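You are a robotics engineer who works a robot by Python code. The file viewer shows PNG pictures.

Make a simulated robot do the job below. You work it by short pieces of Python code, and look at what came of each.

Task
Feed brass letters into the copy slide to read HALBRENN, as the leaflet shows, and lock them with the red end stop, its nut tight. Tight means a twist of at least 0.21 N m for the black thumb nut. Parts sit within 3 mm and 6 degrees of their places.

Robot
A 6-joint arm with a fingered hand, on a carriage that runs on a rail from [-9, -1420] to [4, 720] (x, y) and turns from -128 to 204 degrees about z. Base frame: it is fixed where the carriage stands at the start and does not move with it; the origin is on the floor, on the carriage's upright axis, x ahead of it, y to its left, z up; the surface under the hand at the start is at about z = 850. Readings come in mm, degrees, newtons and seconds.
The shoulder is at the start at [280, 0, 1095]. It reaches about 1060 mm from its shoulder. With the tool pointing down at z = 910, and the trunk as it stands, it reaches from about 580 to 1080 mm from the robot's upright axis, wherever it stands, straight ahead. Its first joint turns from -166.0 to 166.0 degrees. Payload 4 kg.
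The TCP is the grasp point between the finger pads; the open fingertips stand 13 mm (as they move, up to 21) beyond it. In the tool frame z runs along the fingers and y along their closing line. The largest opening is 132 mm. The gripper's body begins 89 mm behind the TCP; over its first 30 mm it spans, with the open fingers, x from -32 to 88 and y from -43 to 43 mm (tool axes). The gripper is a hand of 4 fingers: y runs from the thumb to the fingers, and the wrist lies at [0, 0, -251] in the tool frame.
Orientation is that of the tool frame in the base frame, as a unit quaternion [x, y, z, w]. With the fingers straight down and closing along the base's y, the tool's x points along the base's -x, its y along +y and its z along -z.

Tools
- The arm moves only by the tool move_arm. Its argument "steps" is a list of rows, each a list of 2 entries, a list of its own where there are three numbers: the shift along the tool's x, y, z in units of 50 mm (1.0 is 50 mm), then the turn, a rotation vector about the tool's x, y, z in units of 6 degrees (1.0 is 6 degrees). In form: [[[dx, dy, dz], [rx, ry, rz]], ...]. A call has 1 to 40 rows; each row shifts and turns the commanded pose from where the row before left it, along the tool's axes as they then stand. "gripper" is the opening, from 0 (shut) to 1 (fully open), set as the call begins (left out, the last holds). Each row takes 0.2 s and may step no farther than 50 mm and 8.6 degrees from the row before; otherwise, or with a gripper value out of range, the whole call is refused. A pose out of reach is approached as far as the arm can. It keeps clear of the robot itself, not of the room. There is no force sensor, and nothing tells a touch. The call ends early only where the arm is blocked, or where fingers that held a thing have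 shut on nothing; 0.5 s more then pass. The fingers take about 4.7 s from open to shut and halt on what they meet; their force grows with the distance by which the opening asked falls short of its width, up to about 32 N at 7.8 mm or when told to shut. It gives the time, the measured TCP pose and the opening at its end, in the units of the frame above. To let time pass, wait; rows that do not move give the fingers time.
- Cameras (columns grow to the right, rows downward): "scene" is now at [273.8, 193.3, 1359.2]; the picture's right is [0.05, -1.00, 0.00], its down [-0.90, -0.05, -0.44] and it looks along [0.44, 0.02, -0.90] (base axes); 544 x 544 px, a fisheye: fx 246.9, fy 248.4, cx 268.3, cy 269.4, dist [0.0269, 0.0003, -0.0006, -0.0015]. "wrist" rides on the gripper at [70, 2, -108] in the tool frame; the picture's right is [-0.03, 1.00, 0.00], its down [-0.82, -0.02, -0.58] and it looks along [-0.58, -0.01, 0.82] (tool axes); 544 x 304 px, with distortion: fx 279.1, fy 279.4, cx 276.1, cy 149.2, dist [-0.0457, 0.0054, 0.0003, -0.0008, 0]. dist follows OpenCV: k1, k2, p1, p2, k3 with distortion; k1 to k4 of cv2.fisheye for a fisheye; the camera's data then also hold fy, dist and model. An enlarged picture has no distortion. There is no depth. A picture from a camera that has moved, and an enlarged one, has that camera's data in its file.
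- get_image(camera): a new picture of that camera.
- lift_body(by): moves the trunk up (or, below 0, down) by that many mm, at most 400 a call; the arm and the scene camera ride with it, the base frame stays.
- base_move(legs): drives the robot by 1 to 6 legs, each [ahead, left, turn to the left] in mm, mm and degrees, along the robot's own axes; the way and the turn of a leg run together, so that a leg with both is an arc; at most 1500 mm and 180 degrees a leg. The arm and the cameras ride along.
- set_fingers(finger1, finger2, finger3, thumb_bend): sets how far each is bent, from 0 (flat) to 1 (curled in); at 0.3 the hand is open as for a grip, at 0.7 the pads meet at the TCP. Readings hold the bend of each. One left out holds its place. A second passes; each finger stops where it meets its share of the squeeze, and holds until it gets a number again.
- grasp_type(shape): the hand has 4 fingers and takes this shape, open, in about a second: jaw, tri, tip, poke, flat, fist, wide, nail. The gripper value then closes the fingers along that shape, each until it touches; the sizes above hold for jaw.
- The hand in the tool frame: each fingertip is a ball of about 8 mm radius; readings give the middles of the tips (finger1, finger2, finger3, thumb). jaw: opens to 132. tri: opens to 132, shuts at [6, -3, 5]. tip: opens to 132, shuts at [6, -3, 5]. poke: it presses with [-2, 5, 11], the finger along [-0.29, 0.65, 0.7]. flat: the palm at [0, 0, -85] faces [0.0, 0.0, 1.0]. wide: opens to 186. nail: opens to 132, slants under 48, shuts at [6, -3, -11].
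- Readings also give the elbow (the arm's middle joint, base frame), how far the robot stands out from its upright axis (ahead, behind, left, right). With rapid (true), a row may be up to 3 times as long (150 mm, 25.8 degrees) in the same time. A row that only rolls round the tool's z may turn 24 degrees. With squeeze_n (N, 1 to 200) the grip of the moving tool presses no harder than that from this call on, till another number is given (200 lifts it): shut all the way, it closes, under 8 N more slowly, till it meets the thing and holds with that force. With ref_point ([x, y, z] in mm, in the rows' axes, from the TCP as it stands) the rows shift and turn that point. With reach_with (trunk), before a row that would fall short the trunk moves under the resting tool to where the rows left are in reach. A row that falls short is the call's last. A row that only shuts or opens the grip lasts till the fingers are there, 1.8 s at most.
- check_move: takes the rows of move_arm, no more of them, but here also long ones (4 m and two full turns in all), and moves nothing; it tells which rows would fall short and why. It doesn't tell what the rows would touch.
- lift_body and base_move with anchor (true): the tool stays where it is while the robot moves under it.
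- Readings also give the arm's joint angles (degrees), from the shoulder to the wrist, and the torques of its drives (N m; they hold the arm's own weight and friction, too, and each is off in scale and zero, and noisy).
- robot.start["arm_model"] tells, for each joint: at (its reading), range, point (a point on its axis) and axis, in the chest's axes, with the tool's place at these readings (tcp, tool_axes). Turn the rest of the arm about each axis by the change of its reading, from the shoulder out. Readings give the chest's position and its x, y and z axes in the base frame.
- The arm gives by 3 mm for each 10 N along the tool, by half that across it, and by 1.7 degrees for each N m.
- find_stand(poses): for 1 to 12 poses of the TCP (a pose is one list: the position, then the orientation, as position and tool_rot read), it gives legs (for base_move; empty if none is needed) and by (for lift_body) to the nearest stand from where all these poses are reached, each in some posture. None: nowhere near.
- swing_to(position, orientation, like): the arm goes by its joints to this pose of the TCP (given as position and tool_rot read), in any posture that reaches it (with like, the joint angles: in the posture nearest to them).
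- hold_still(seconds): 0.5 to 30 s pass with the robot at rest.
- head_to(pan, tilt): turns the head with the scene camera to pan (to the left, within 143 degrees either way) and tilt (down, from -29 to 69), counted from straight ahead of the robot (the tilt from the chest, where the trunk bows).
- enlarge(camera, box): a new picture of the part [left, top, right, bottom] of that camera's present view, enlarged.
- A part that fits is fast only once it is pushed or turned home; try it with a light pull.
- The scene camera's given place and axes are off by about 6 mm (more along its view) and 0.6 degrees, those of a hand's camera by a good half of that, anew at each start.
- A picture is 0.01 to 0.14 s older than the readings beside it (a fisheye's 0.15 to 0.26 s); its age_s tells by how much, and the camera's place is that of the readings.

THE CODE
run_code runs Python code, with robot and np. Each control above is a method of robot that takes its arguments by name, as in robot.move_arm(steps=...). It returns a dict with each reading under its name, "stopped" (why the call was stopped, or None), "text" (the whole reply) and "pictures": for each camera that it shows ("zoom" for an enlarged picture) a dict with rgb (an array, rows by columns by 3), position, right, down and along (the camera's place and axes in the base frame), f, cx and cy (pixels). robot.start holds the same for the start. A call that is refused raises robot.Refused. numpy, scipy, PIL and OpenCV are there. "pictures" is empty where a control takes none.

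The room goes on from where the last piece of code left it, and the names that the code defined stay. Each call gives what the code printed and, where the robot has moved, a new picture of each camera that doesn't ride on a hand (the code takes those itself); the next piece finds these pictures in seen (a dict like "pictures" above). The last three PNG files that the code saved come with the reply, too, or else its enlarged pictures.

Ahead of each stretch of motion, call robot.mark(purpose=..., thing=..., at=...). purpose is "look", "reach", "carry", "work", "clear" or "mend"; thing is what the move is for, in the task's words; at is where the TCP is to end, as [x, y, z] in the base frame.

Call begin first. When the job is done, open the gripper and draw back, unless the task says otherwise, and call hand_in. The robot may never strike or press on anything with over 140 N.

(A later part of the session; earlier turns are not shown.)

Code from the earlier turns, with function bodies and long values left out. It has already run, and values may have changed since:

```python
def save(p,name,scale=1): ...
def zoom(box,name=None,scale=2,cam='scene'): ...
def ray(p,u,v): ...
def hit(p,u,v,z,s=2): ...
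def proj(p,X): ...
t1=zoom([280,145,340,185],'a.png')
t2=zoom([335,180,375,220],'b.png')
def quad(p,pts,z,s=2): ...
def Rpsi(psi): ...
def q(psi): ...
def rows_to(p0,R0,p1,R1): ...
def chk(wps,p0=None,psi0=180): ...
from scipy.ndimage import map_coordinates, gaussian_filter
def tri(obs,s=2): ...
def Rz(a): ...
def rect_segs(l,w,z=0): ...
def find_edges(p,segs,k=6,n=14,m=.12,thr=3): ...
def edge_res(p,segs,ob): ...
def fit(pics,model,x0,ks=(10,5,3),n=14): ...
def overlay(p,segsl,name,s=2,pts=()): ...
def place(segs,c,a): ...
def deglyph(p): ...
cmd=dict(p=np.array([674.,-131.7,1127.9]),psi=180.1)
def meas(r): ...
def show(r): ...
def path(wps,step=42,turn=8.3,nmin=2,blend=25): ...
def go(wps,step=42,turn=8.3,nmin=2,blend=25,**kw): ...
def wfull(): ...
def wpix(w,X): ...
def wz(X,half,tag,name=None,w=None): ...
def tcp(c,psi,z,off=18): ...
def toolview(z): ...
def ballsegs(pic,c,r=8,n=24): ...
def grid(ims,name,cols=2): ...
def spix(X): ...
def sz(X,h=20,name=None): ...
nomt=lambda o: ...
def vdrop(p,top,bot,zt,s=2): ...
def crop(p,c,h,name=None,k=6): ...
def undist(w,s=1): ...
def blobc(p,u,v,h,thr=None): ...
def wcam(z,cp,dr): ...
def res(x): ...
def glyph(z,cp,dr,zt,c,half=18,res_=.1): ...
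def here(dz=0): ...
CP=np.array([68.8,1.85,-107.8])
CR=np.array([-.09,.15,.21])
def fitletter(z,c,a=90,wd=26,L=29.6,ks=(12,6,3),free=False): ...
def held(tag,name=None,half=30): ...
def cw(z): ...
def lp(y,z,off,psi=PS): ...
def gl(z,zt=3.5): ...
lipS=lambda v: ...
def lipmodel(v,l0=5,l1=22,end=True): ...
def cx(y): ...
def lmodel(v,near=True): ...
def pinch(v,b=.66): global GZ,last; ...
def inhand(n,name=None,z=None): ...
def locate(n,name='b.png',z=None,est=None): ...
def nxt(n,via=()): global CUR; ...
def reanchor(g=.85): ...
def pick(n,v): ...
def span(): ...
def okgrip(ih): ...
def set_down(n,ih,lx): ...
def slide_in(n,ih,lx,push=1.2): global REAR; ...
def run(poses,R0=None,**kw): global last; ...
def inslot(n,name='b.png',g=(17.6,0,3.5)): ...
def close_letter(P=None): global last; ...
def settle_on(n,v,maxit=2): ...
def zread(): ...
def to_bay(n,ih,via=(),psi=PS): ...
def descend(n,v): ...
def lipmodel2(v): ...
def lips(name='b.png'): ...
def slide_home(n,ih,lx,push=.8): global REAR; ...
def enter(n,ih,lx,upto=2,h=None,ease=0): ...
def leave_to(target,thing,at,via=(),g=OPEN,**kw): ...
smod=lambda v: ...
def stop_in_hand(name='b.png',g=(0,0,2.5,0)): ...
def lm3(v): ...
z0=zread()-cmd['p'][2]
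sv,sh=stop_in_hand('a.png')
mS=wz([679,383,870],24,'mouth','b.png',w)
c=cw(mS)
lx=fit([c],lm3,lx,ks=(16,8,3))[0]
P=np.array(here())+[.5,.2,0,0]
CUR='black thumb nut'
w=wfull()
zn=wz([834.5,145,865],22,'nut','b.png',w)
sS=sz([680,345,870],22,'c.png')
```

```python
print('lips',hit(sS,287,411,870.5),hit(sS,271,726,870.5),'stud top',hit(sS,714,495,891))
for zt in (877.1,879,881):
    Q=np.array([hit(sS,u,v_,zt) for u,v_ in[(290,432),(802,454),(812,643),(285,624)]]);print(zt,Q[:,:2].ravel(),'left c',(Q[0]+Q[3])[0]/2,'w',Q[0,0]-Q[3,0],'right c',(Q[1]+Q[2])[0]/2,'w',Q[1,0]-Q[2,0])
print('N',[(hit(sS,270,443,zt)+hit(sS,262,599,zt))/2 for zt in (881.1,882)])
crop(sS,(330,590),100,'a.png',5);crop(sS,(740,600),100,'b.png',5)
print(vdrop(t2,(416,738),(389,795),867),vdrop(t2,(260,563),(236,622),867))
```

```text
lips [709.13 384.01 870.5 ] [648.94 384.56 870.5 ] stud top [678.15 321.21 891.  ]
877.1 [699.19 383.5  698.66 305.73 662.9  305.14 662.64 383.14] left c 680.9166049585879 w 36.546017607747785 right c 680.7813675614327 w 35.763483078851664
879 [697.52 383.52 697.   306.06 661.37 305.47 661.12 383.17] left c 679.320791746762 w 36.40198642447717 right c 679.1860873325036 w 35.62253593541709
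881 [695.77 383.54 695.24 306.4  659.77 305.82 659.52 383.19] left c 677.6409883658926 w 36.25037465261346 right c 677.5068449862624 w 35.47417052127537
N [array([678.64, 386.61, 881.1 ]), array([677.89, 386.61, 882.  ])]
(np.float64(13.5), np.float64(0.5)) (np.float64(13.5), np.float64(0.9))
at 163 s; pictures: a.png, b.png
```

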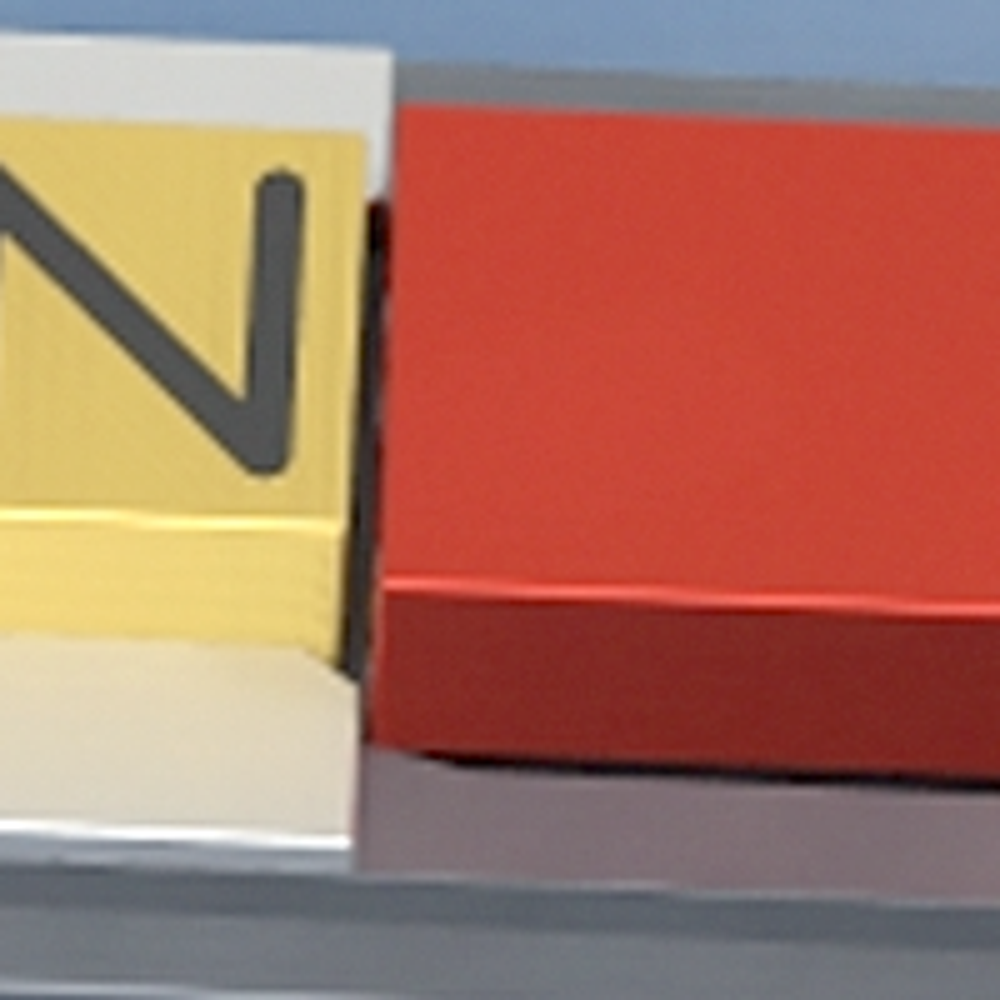

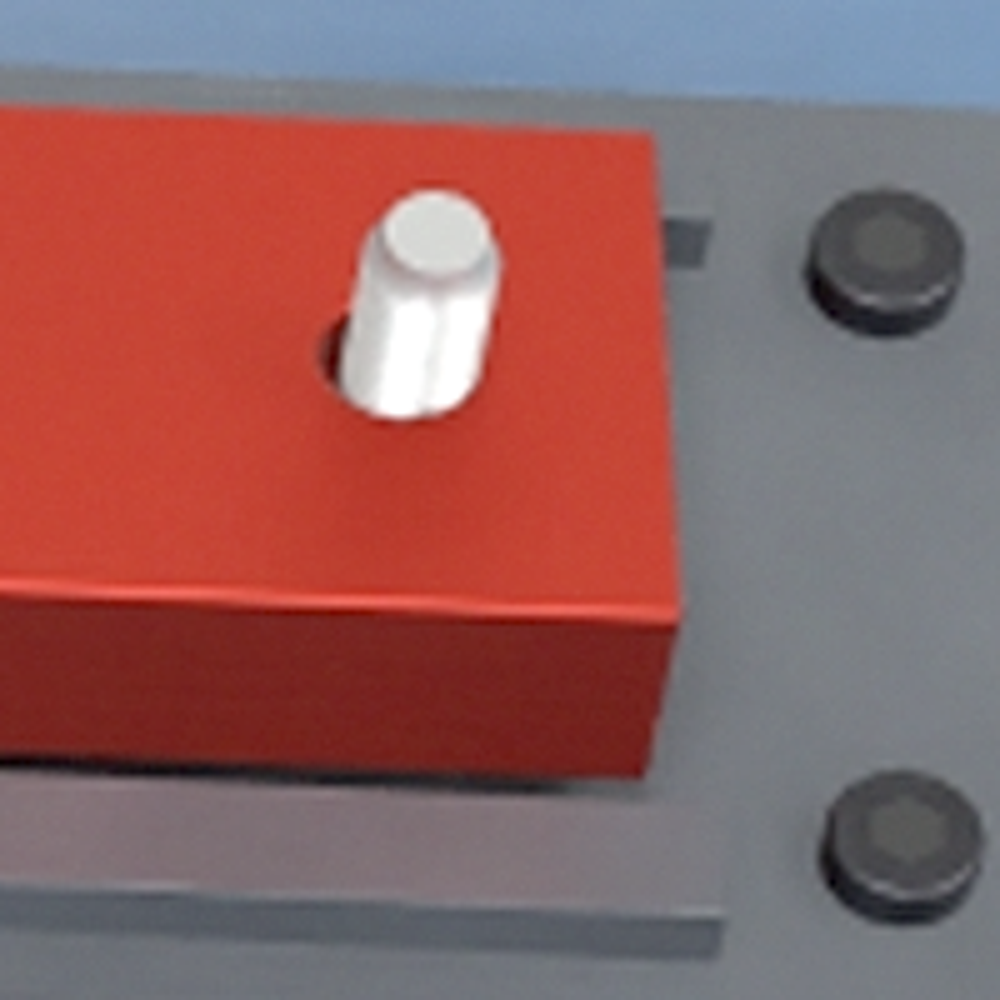

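```python
def circ(r,n=16):
    t=np.linspace(0,2*np.pi,n+1);P=np.stack([r*np.cos(t),r*np.sin(t),0*t],1)/np.cos(np.pi/n)**.67;return np.stack([P[:-1],P[1:]],1)
c=cw(zn)
for zt in (865,867,869): print(zt,hit(c,560,322,zt),np.linalg.norm(hit(c,499,322,zt)-hit(c,621,322,zt)),np.linalg.norm(hit(c,353,305,zt-2)-hit(c,767,297,zt-2)))
print(vdrop(t1,(255,735),(252,767),868))
o=Rpsi(170)@[-17.8,26,0];T=np.array([644.5-o[0],372.5-o[1],879.8,170])
robot.mark(purpose='mend',thing='red end stop',at=(T[:3]+[8,0,0]).tolist())
go([here(20),T+[0,0,42,0],T],step=42,blend=20)
reanchor(0);w=wfull();save(w,'a.png',2);zq=wz([660,358,872],30,'nudge','b.png',w)
```

```text
865 [835.02 145.12 865.  ] 8.95426860289158 30.622792067341884
867 [834.08 145.3  867.  ] 8.83143912960084 30.20841057793265
869 [833.15 145.49 869.  ] 8.708609656310177 29.794029088523416
(np.float64(6.9), np.float64(0.9))
t 165.9 stop None cmd [622.46 349.99 879.8 ] 170.0 err [-1.06 -1.49 -0.3 ] [ 0.08 -0.35 -0.33] open 35.2
  tips [[17.9, 26.1, 6.4], [-17.0, 26.3, 4.7], [-17.8, -26.9, 5.1], [17.7, -26.2, 4.9]] j7 -55.2 tq [-0.83, -18.51, -0.68, -2.85, 0.1, -0.17, 0.05]
  reanchor [-0.36 -1.19 -0.7 ] [-0.57 -0.91 -0.1 ]
at 166 s; pictures: scene, a.png, b.png
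```

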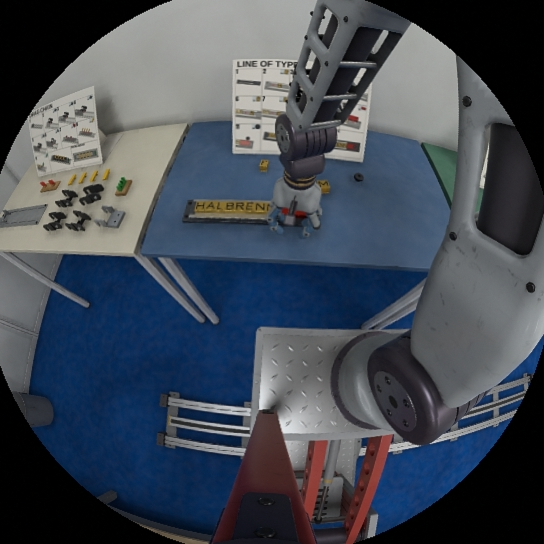

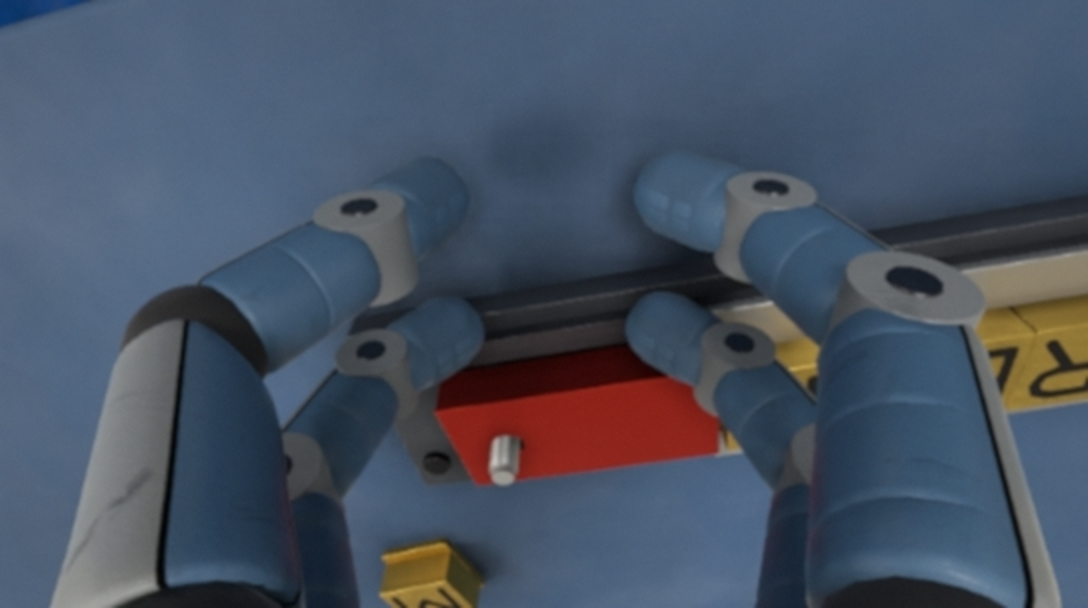

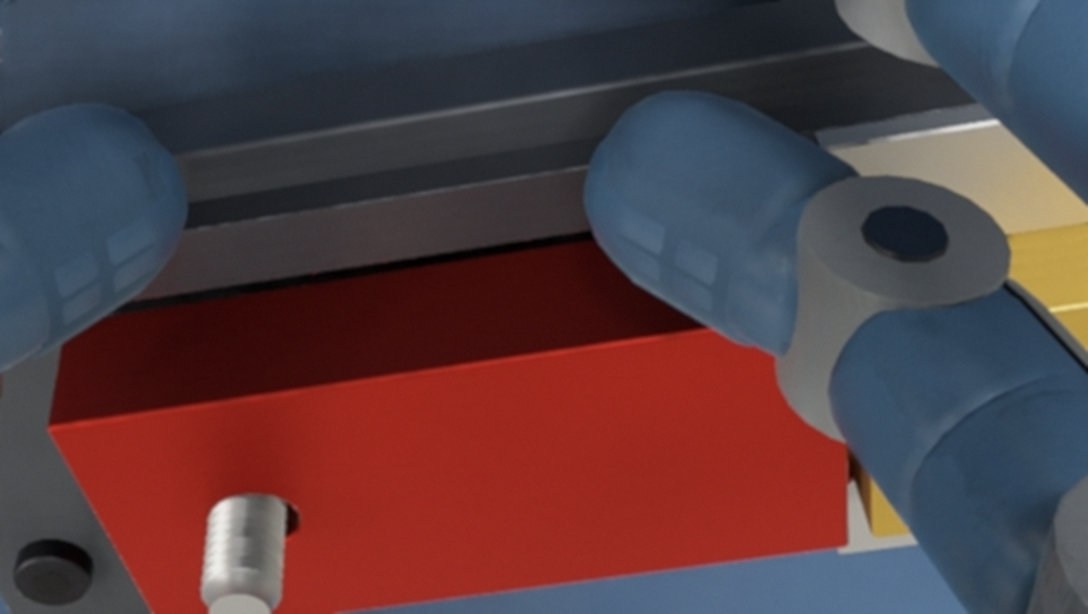

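```python
c=cw(zq);print('lip corner',hit(c,822,145,868),'wall outer',hit(c,560,171,865.5),'stop bottom',hit(c,560,244,865.3),'stop top',hit(c,650,337,879.3))
P=np.array(here());run([P+[d,0,0,0] for d in (3,5.5,7,8.3)])
w=wfull();zq=wz([660,358,872],30,'nudge','b.png',w)
```

```text
lip corner [649.61 387.31 868.  ] wall outer [649.56 362.5  865.5 ] stop bottom [658.97 361.22 865.3 ] stop top [660.09 368.25 879.3 ]
t 166.9 stop None cmd [630.76 349.99 879.8 ] 170.0 err [-1.96 -1.99  0.4 ] [-0.14 -0.33 -0.21] open 35.1
  tips [[17.9, 26.1, 6.4], [-18.6, 25.5, 5.4], [-17.8, -26.9, 5.1], [17.7, -26.2, 4.9]] j7 -55.9 tq [-0.39, -19.44, -0.89, -5.39, 0.07, -1.02, 0.22]
at 167 s; pictures: scene, b.png
```

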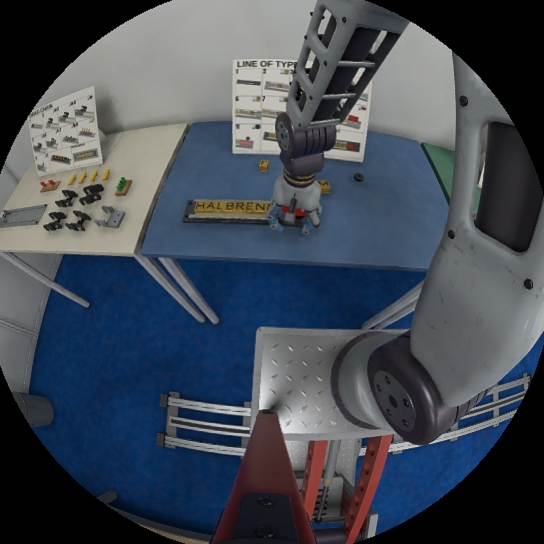

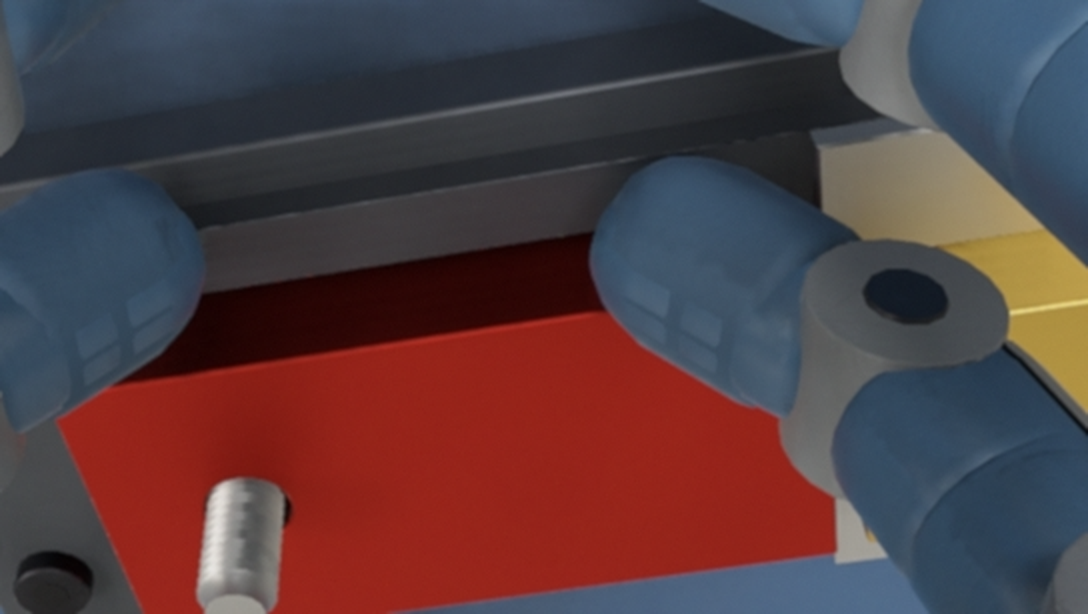

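```python
robot.mark(purpose='reach',thing=CUR,at=[834,145.3,868.2])
P=np.array(here())
go([P+[-5,0,2,0],P+[-5,0,42,0],[834,145.3,920,170],[834,145.3,893,170]],step=42,blend=18,gripper=30/132)
reanchor(0);w=wfull();zn2=wz([834,145.3,865],20,'nut','b.png',w);sz([680,345,870],22);sS=sz([680,345,870],22,'c.png')
def nut_hole(z,guess):
    c=cw(z);u,v_=proj(c,guess);g=gaussian_filter(z['rgb'].astype(float).mean(2),6);h=45;u,v_=int(u),int(v_)
    a=g[max(v_-h,0):v_+h,u-h:u+h];j=np.unravel_index(a.argmin(),a.shape);b=blobc(z,j[1]+u-h,j[0]+max(v_-h,0),90,thr=a.min()+18);return b
b1=nut_hole(zn,[834,145.3,867.5]);b2=nut_hole(zn2,[834,145.3,867.5]);print(b1,b2,tri([(cw(zn),*b1[:2]),(cw(zn2),*b2[:2])],1),hit(cw(zn2),*b2[:2],867.5,1))
```

```text
t 169.5 stop None cmd [834.  145.3 893. ] 170.0 err [-0.6 -2.5  1.3] [-0.14 -0.33 -0.21] open 30.0
  tips [[18.3, 22.3, 5.1], [-18.1, 22.5, 4.9], [-18.0, -22.2, 5.5], [17.5, -23.1, 5.1]] j7 -85.4 tq [-0.89, -26.82, -0.56, -5.57, -0.07, -0.16, 0.2]
  reanchor [ 0.1 -2.2  0.9] [-0.21 -0.82  1.2 ]
(np.float64(279.3071319018405), np.float64(160.7185582822086), np.int64(2608)) (np.float64(298.7443632899333), np.float64(164.74087011749762), np.int64(3149)) (array([809.2 , 151.46, 919.06]), [1.4, 1.4]) [835.07 148.79 867.5 ]
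at 169 s; pictures: scene, b.png, c.png
```

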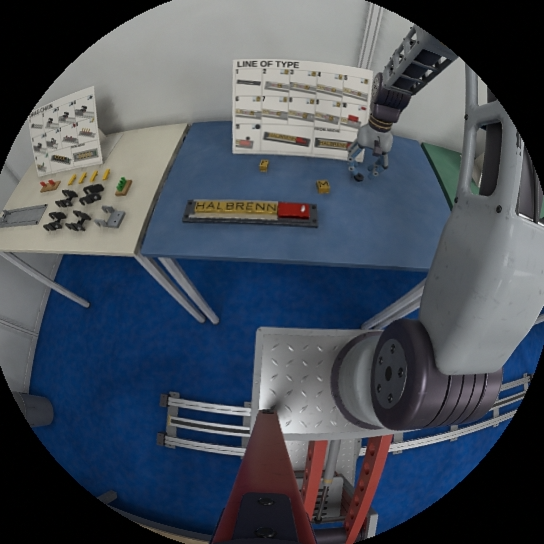

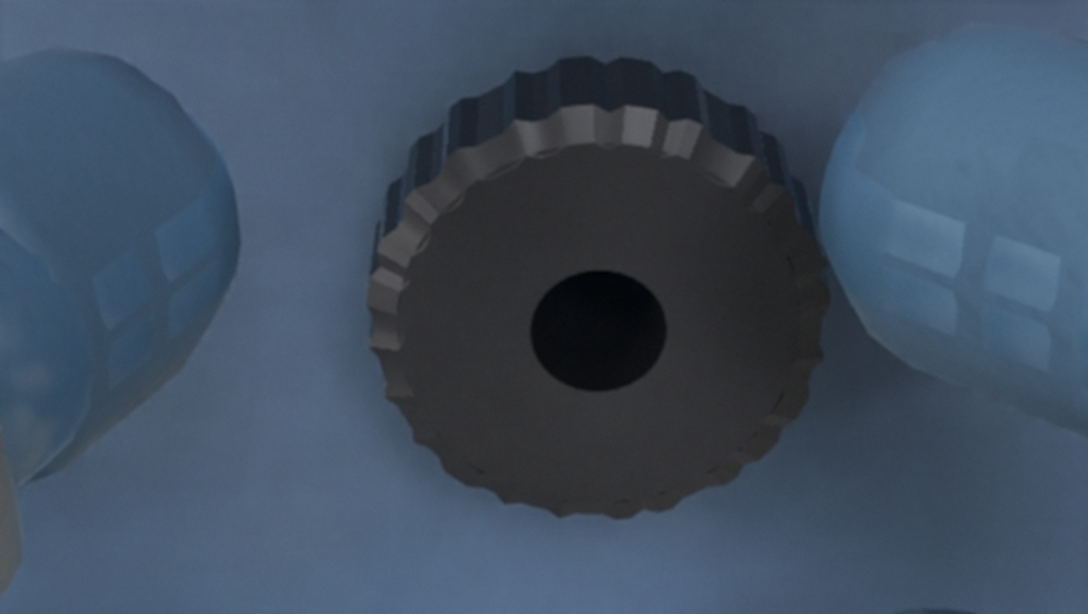

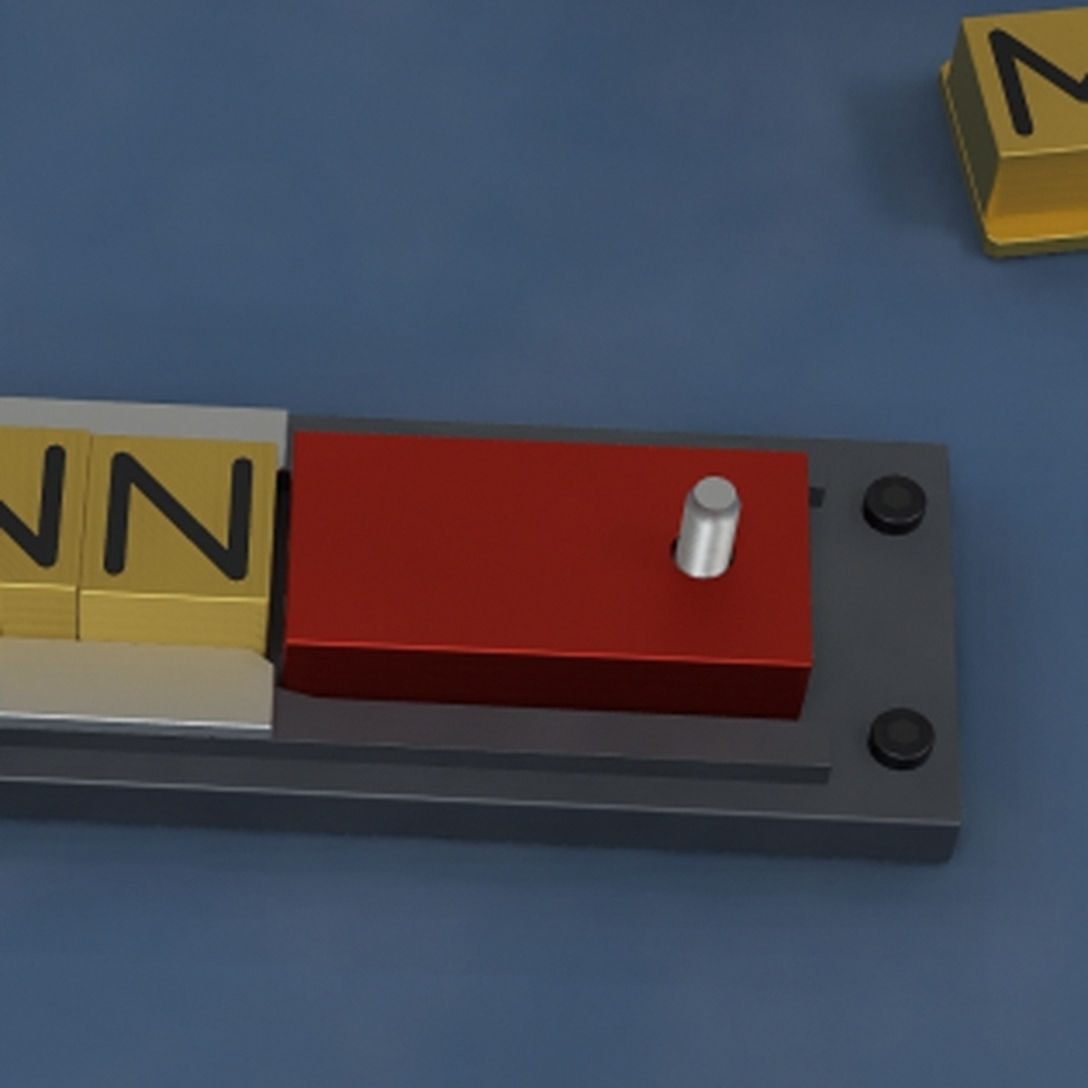

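```python
Q=np.array([hit(sS,u,v_,876.8) for u,v_ in[(294,432),(807,453),(812,663),(289,642)]]);print(Q,(Q[0]+Q[3])/2,Q[0,0]-Q[3,0])
zn3=wz([834,147,865],20,'nut');b3=nut_hole(zn3,[835,148,867]);c=cw(zn3);N=hit(c,*b3[:2],866.5,1);print(N)
c=cw(zn2);print([np.linalg.norm(hit(c,367,310,zt-2)-hit(c,830,302,zt-2)) for zt in (865,867)])
go([[835,147.8,880,170],[835,147.8,868,170]],step=12,gripper=25/132)
reanchor(0);w=wfull();save(w,'a.png',2);zn4=wz(cmd['p'],22,'nut','b.png',w);sz([835,147,868],22);sz([835,147,868],22,'c.png');
```

```text
[[699.43 382.89 876.8 ]
 [699.1  304.92 876.8 ]
 [659.4  305.2  876.8 ]
 [659.54 382.45 876.8 ]] [679.48 382.67 876.8 ] 39.891646653072485
[835.58 148.7  866.5 ]
[np.float64(30.71275656398397), np.float64(30.26699812328753)]
t 170.8 stop None cmd [835.  147.8 868. ] 170.0 err [-1.6 -1.1  1.5] [-0.14 -0.33 -0.21] open 24.5
  tips [[17.8, 20.0, 4.8], [-18.3, 19.6, 5.3], [-18.5, -20.5, 4.7], [18.1, -19.9, 5.7]] j7 -85.0 tq [-0.78, -25.87, -0.1, -5.19, 0.08, -0.16, 0.07]
  reanchor [-0.9 -0.8  1.1] [-0.21 -1.62  0.9 ]
at 171 s; pictures: scene, a.png, b.png, c.png
```

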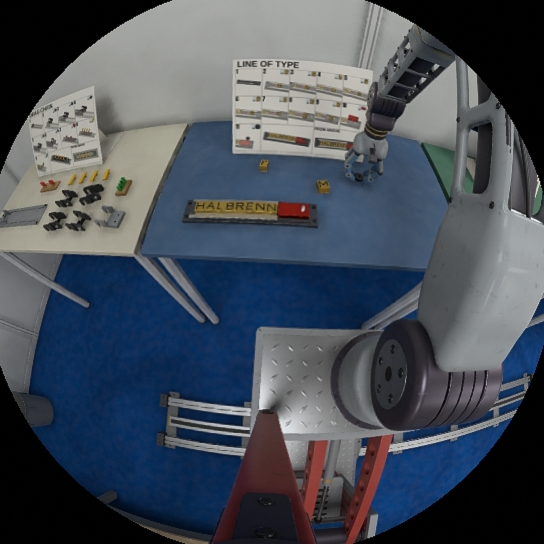

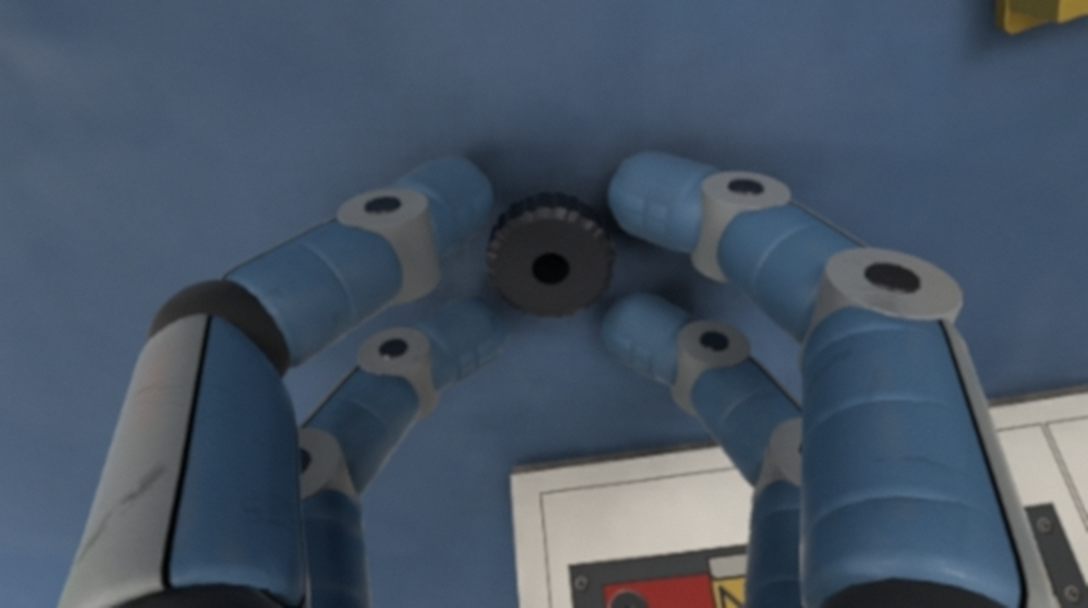

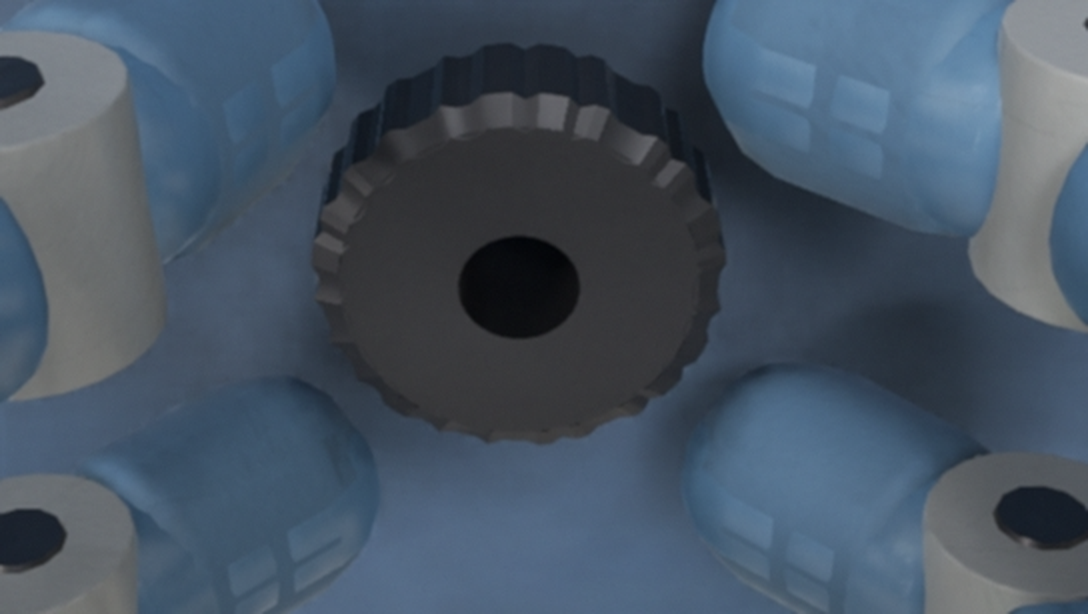

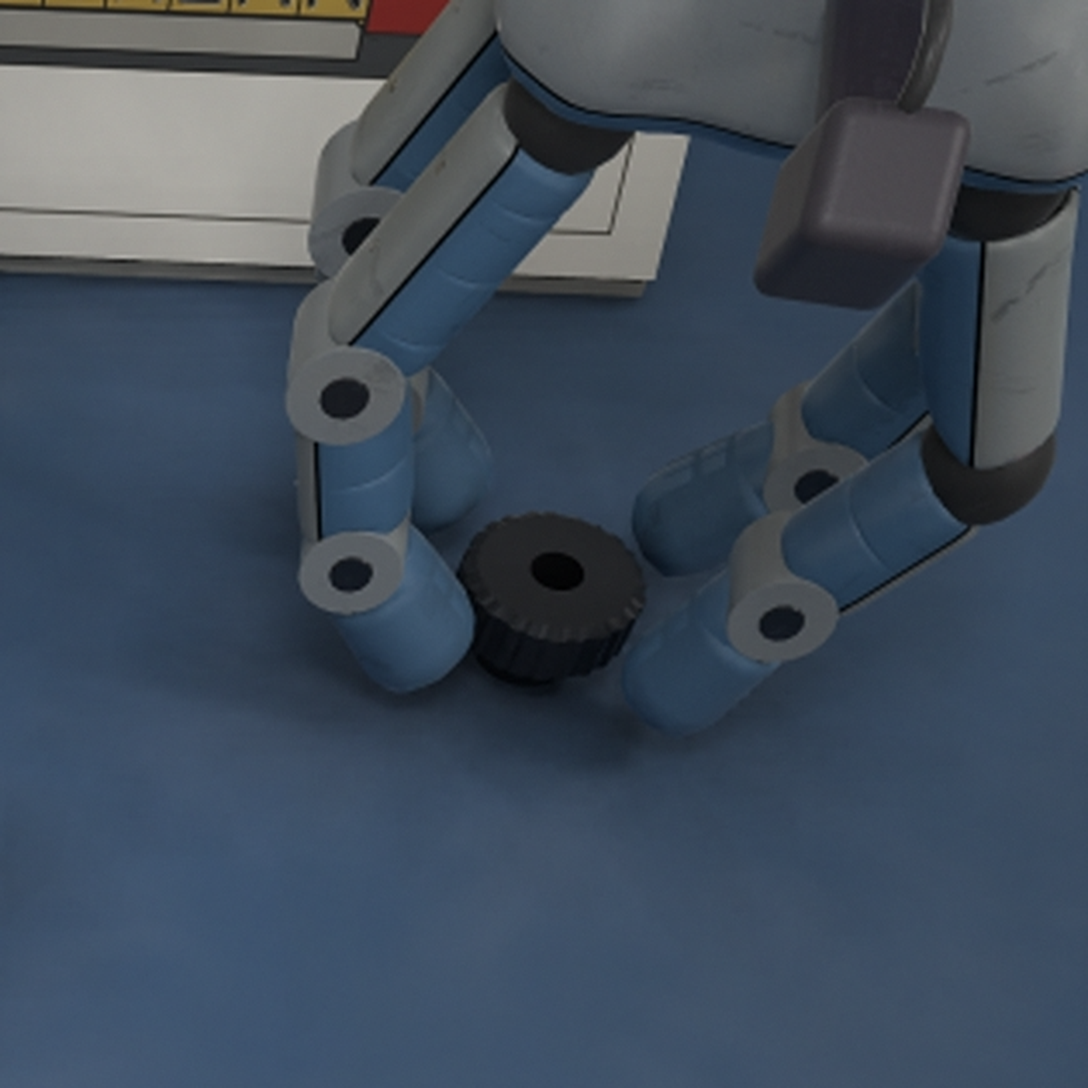

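```python
t=wcam(zn4,CP,CR)
for zt in (0,2,4): print(zt,hit(t,519,287,zt),np.linalg.norm(hit(t,313,268,zt+2)-hit(t,726,258,zt+2)),np.linalg.norm(hit(t,458,287,zt)-hit(t,580,287,zt)))
P=here(-1.8);run([P,P,P],gripper=8/132,squeeze_n=14)
w=wfull();zn5=wz(cmd['p'],22,'nut','b.png',w);sz([835,147,868],22);sz([835,147,868],22,'c.png');print(zread())
```

```text
0 [ 1.66 -0.49  0.  ] 29.803579283361238 8.718663858495358
2 [ 0.41 -0.53  2.  ] 30.346449579961625 8.880420145294902
4 [-0.83 -0.58  4.  ] 30.889319876562013 9.042176432094443
t 171.9 stop None cmd [835.  147.8 866.2] 170.0 err [-0.1 -2.4  1.6] [-0.14 -0.33 -0.21] open 9.5
  tips [[17.3, 10.0, 3.4], [-17.9, 8.7, 4.8], [-17.0, -8.7, 3.9], [19.1, -9.2, 4.2]] j7 -85.0 tq [-1.59, -26.36, -0.22, -5.17, -0.02, -0.1, 0.2]
867.3
at 172 s; pictures: scene, b.png, c.png
```

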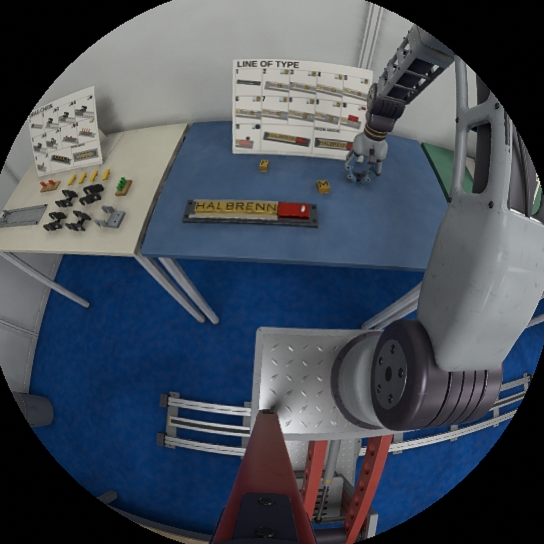

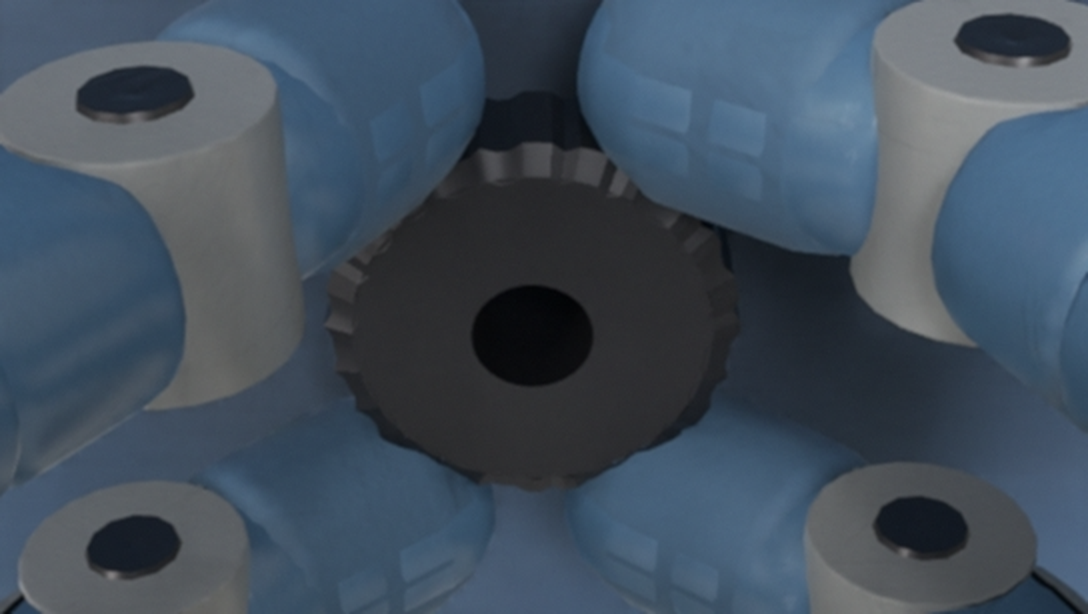

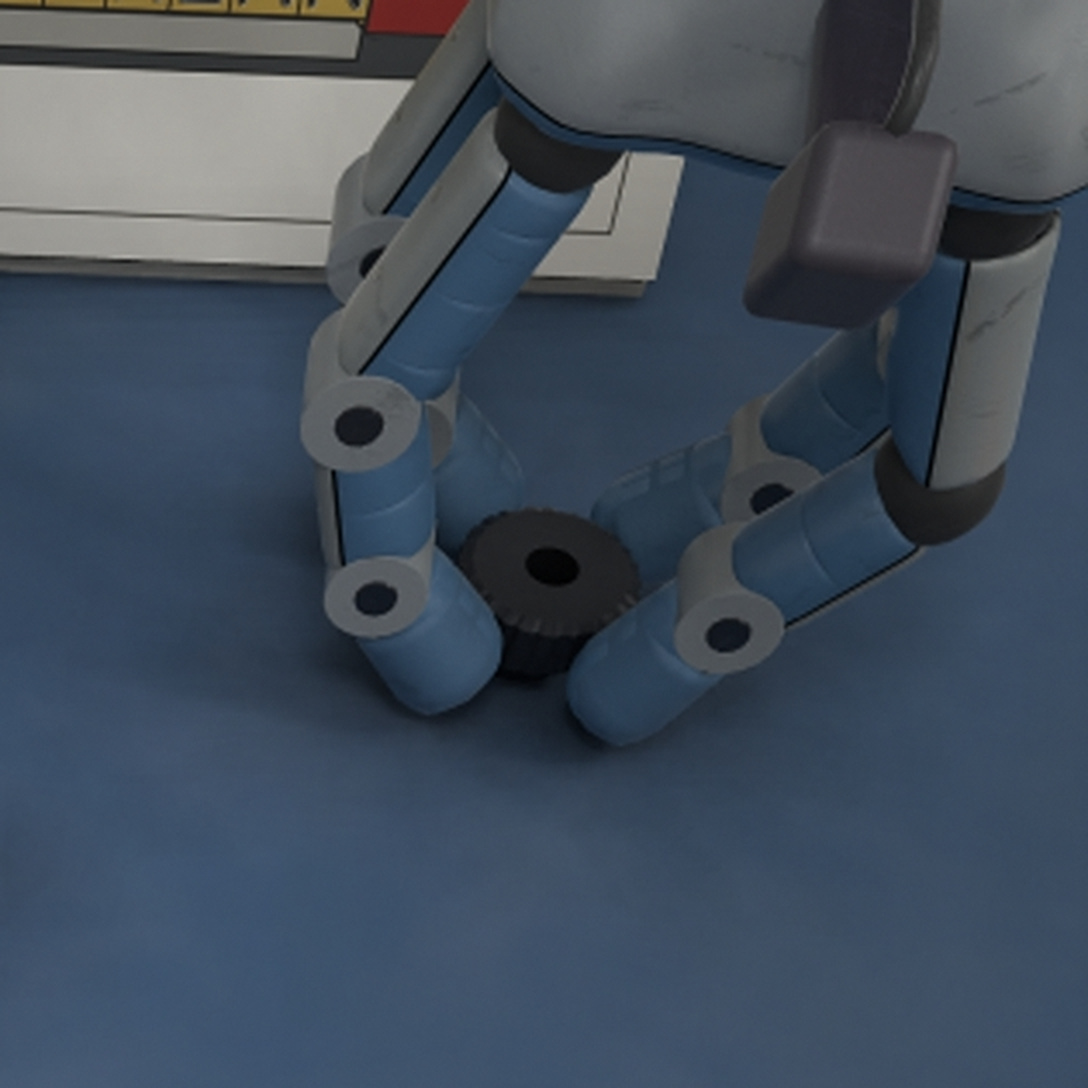

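```python
t=wcam(zn5,CP,CR)
for zt in (-3,-1.5,0): print(zt,hit(t,533,336,zt),np.linalg.norm(hit(t,326,325,zt+2)-hit(t,740,313,zt+2)))
reanchor(.6)
robot.mark(purpose='carry',thing=CUR,at=[678.5,322,902])
up=here();up[2]=925
go([up,[678.8,322,927,266],[678.8,322,909,266]],step=32,turn=12,blend=18,rapid=True)
reanchor(0);w=wfull();save(w,'a.png',2);zn6=wz(cmd['p']+[0,0,-10],30,'nut','b.png',w);sz([678,322,893],20);sN=sz([678,322,893],20,'c.png')
```

```text
-3 [ 0.5   0.23 -3.  ] 29.723542595578138
-1.5 [-0.47  0.21 -1.5 ] 30.141008081471092
0 [-1.45  0.18  0.  ] 30.558473567364043
  reanchor [ 0.6 -2.1  1.2] [ 1.09 -1.62  0.8 ]
t 175.0 stop None cmd [678.8 322.  909. ] 266.0 err [-0.9  1.  -0.5] [-0.09 -0.24 -0.13] open 8.6
  tips [[17.9, 10.6, 4.2], [-18.7, 11.4, 3.4], [-17.8, -11.0, 4.6], [17.6, -8.7, 3.7]] j7 -157.8 tq [-1.59, -19.3, -0.2, -4.29, 0.1, -0.15, 0.16]
  reanchor [-0.2  1.3 -0.9] [ 0.08  1.79 -0.7 ]
at 175 s; pictures: scene, a.png, b.png, c.png
```

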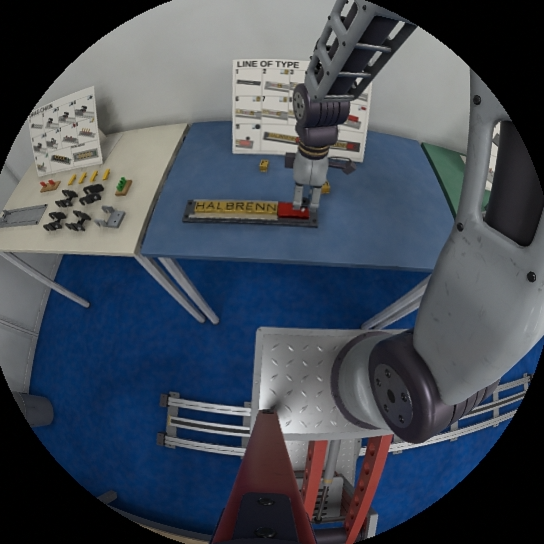

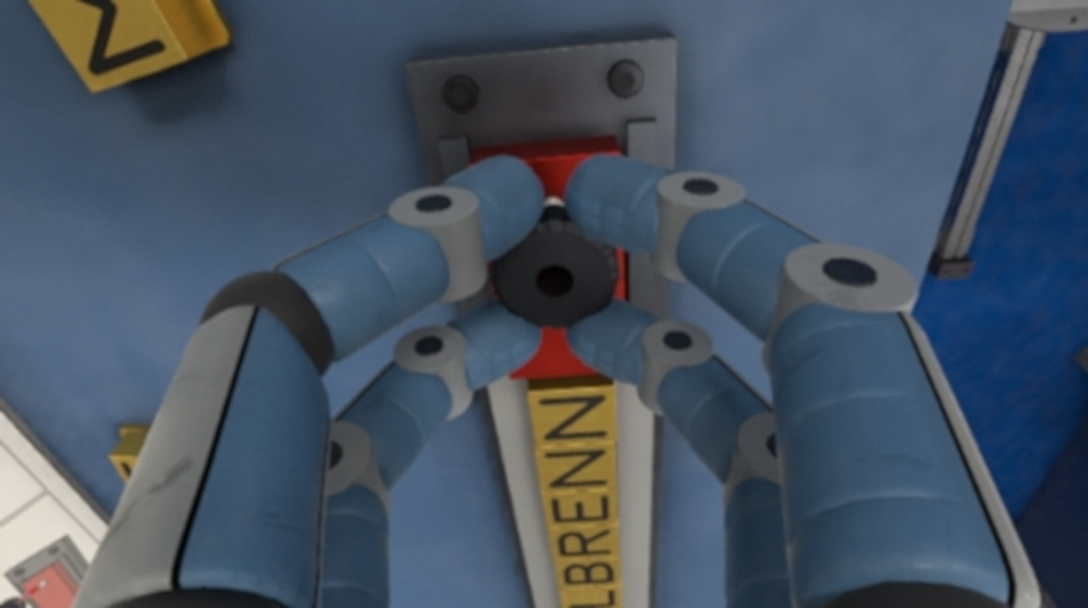

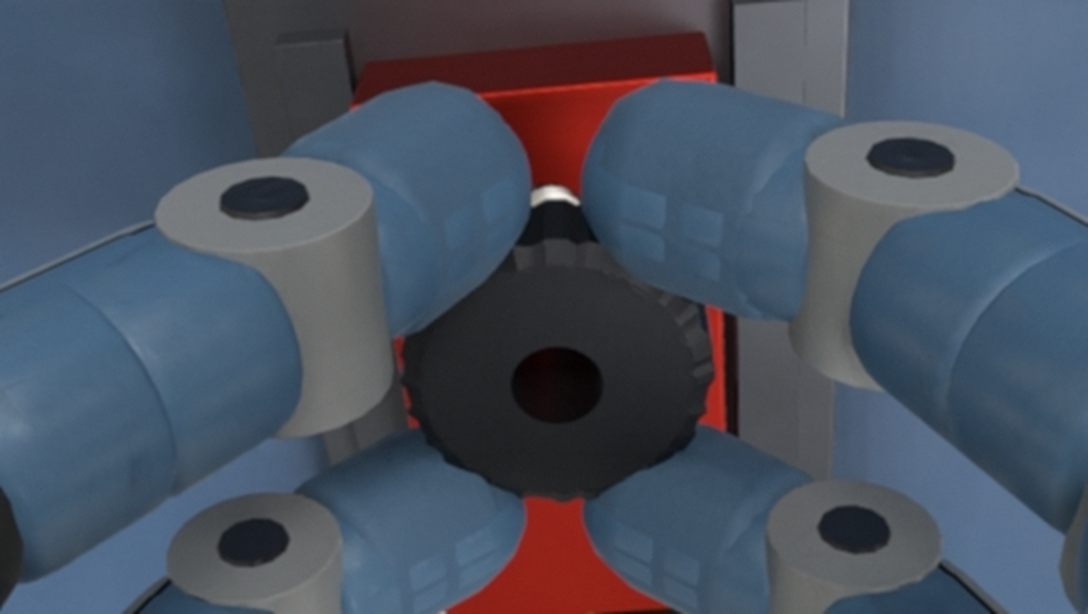

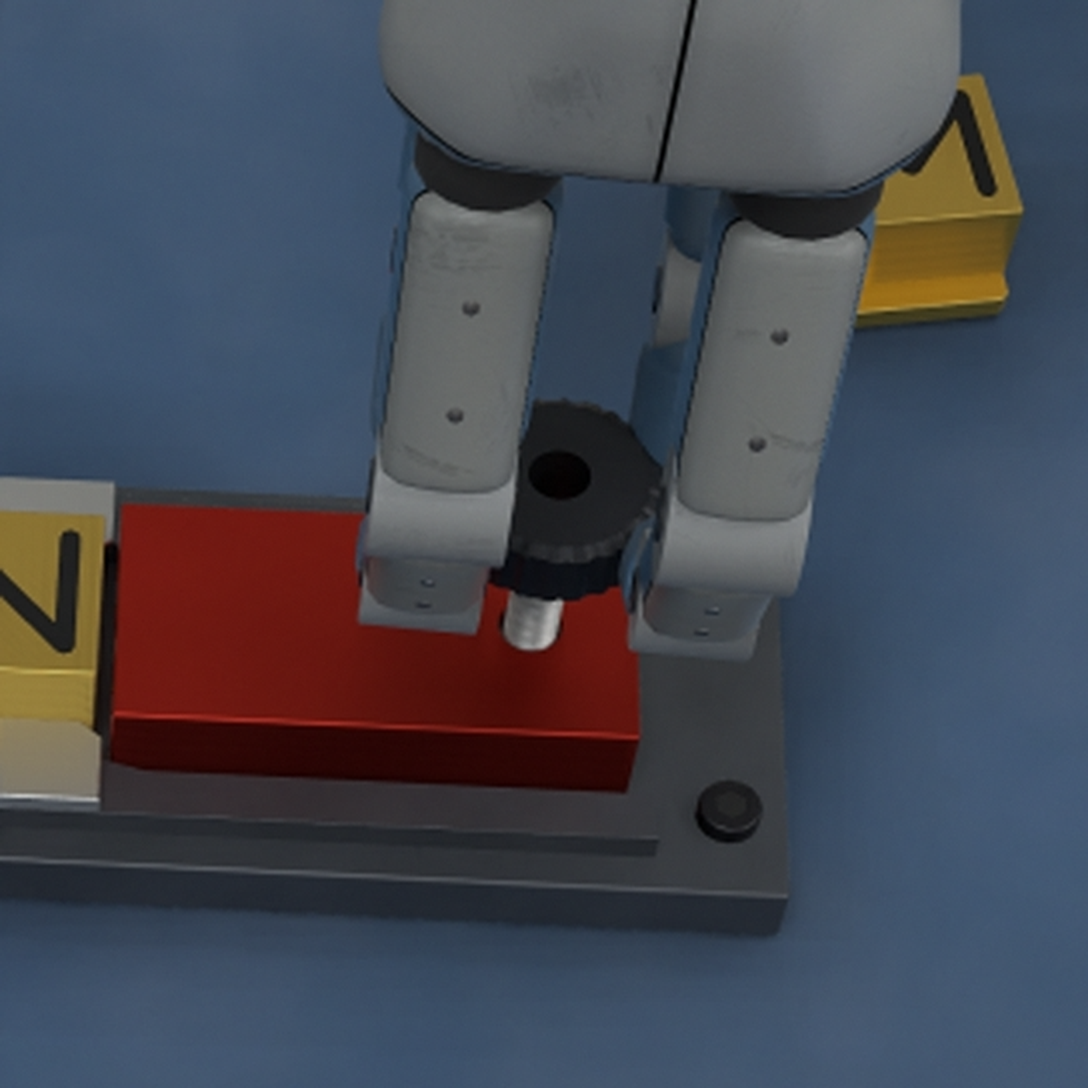

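```python
c=cw(zn6);nt=hit(c,557,385,cmd['p'][2]+1.5);print('nut',nt,'stud foot front',hit(c,551,185,875.5))
zb=wz([678,293,865],24,'bolts','a.png');cb=cw(zb)
for zt in (911,913,915): print(zt,hit(sN,560,475,zt))
print('stud scene',hit(sN,531,630,876.8),'(top 678.15 321.21)')
```

```text
nut [678.43 322.67 910.5 ] stud foot front [678.55 318.34 875.5 ]
911 [677.81 321.29 911.  ]
913 [676.02 321.59 913.  ]
915 [674.22 321.89 915.  ]
stud scene [678.31 320.99 876.8 ] (top 678.15 321.21)
at 175 s; pictures: a.png
```

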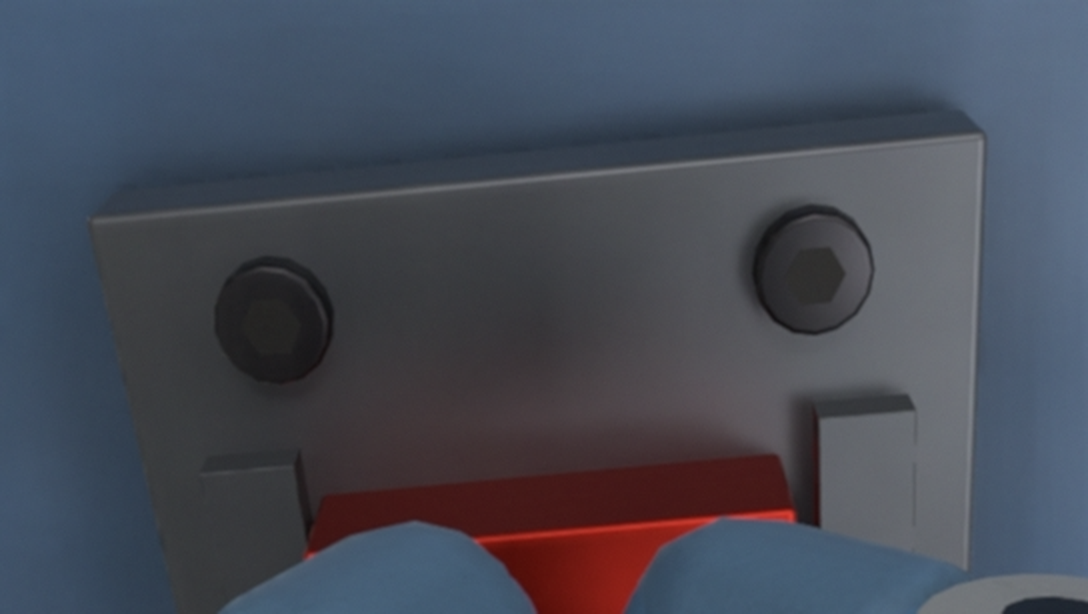

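```python
def nut_scene(name=None):
    sz([678,322,893],20);z=sz([678,322,893],20,name);g=gaussian_filter(z['rgb'].astype(float).mean(2),3)
    zs=np.arange(888,914,.25);U=proj(z,np.stack([678.15+0*zs,321.2+0*zs,zs],1));val=map_coordinates(g,[U[:,1],U[:,0]],order=1);j=val.argmin()
    b=blobc(z,*U[j],24,thr=val[j]+11);e=np.linalg.norm(U-b[:2],axis=1);return round(float(zs[e.argmin()]),2),round(float(e.min()),1),int(b[2])
print(nut_scene(),zread())
run([here(-2.5),here(-4.5),here(-6),here(-7)])
print(nut_scene('c.png'),zread());zn7=wz(cmd['p']+[0,0,-5],26,'nut','b.png')
```

```text
(910.75, 0.4, 577) 908.3
t 176.0 stop None cmd [678.8 322.  902. ] 266.0 err [-1.8  1.3 -0.9] [-0.01 -0.16 -0.13] open 7.3
  tips [[18.3, 14.0, 5.0], [-18.0, 12.1, 5.9], [-18.1, -11.9, 4.8], [19.0, -10.0, 4.8]] j7 -157.8 tq [-0.8, -20.04, -0.61, -4.14, 0.08, -0.12, 0.17]
(905.75, 0.7, 542) 901.1
at 176 s; pictures: scene, c.png, b.png
```

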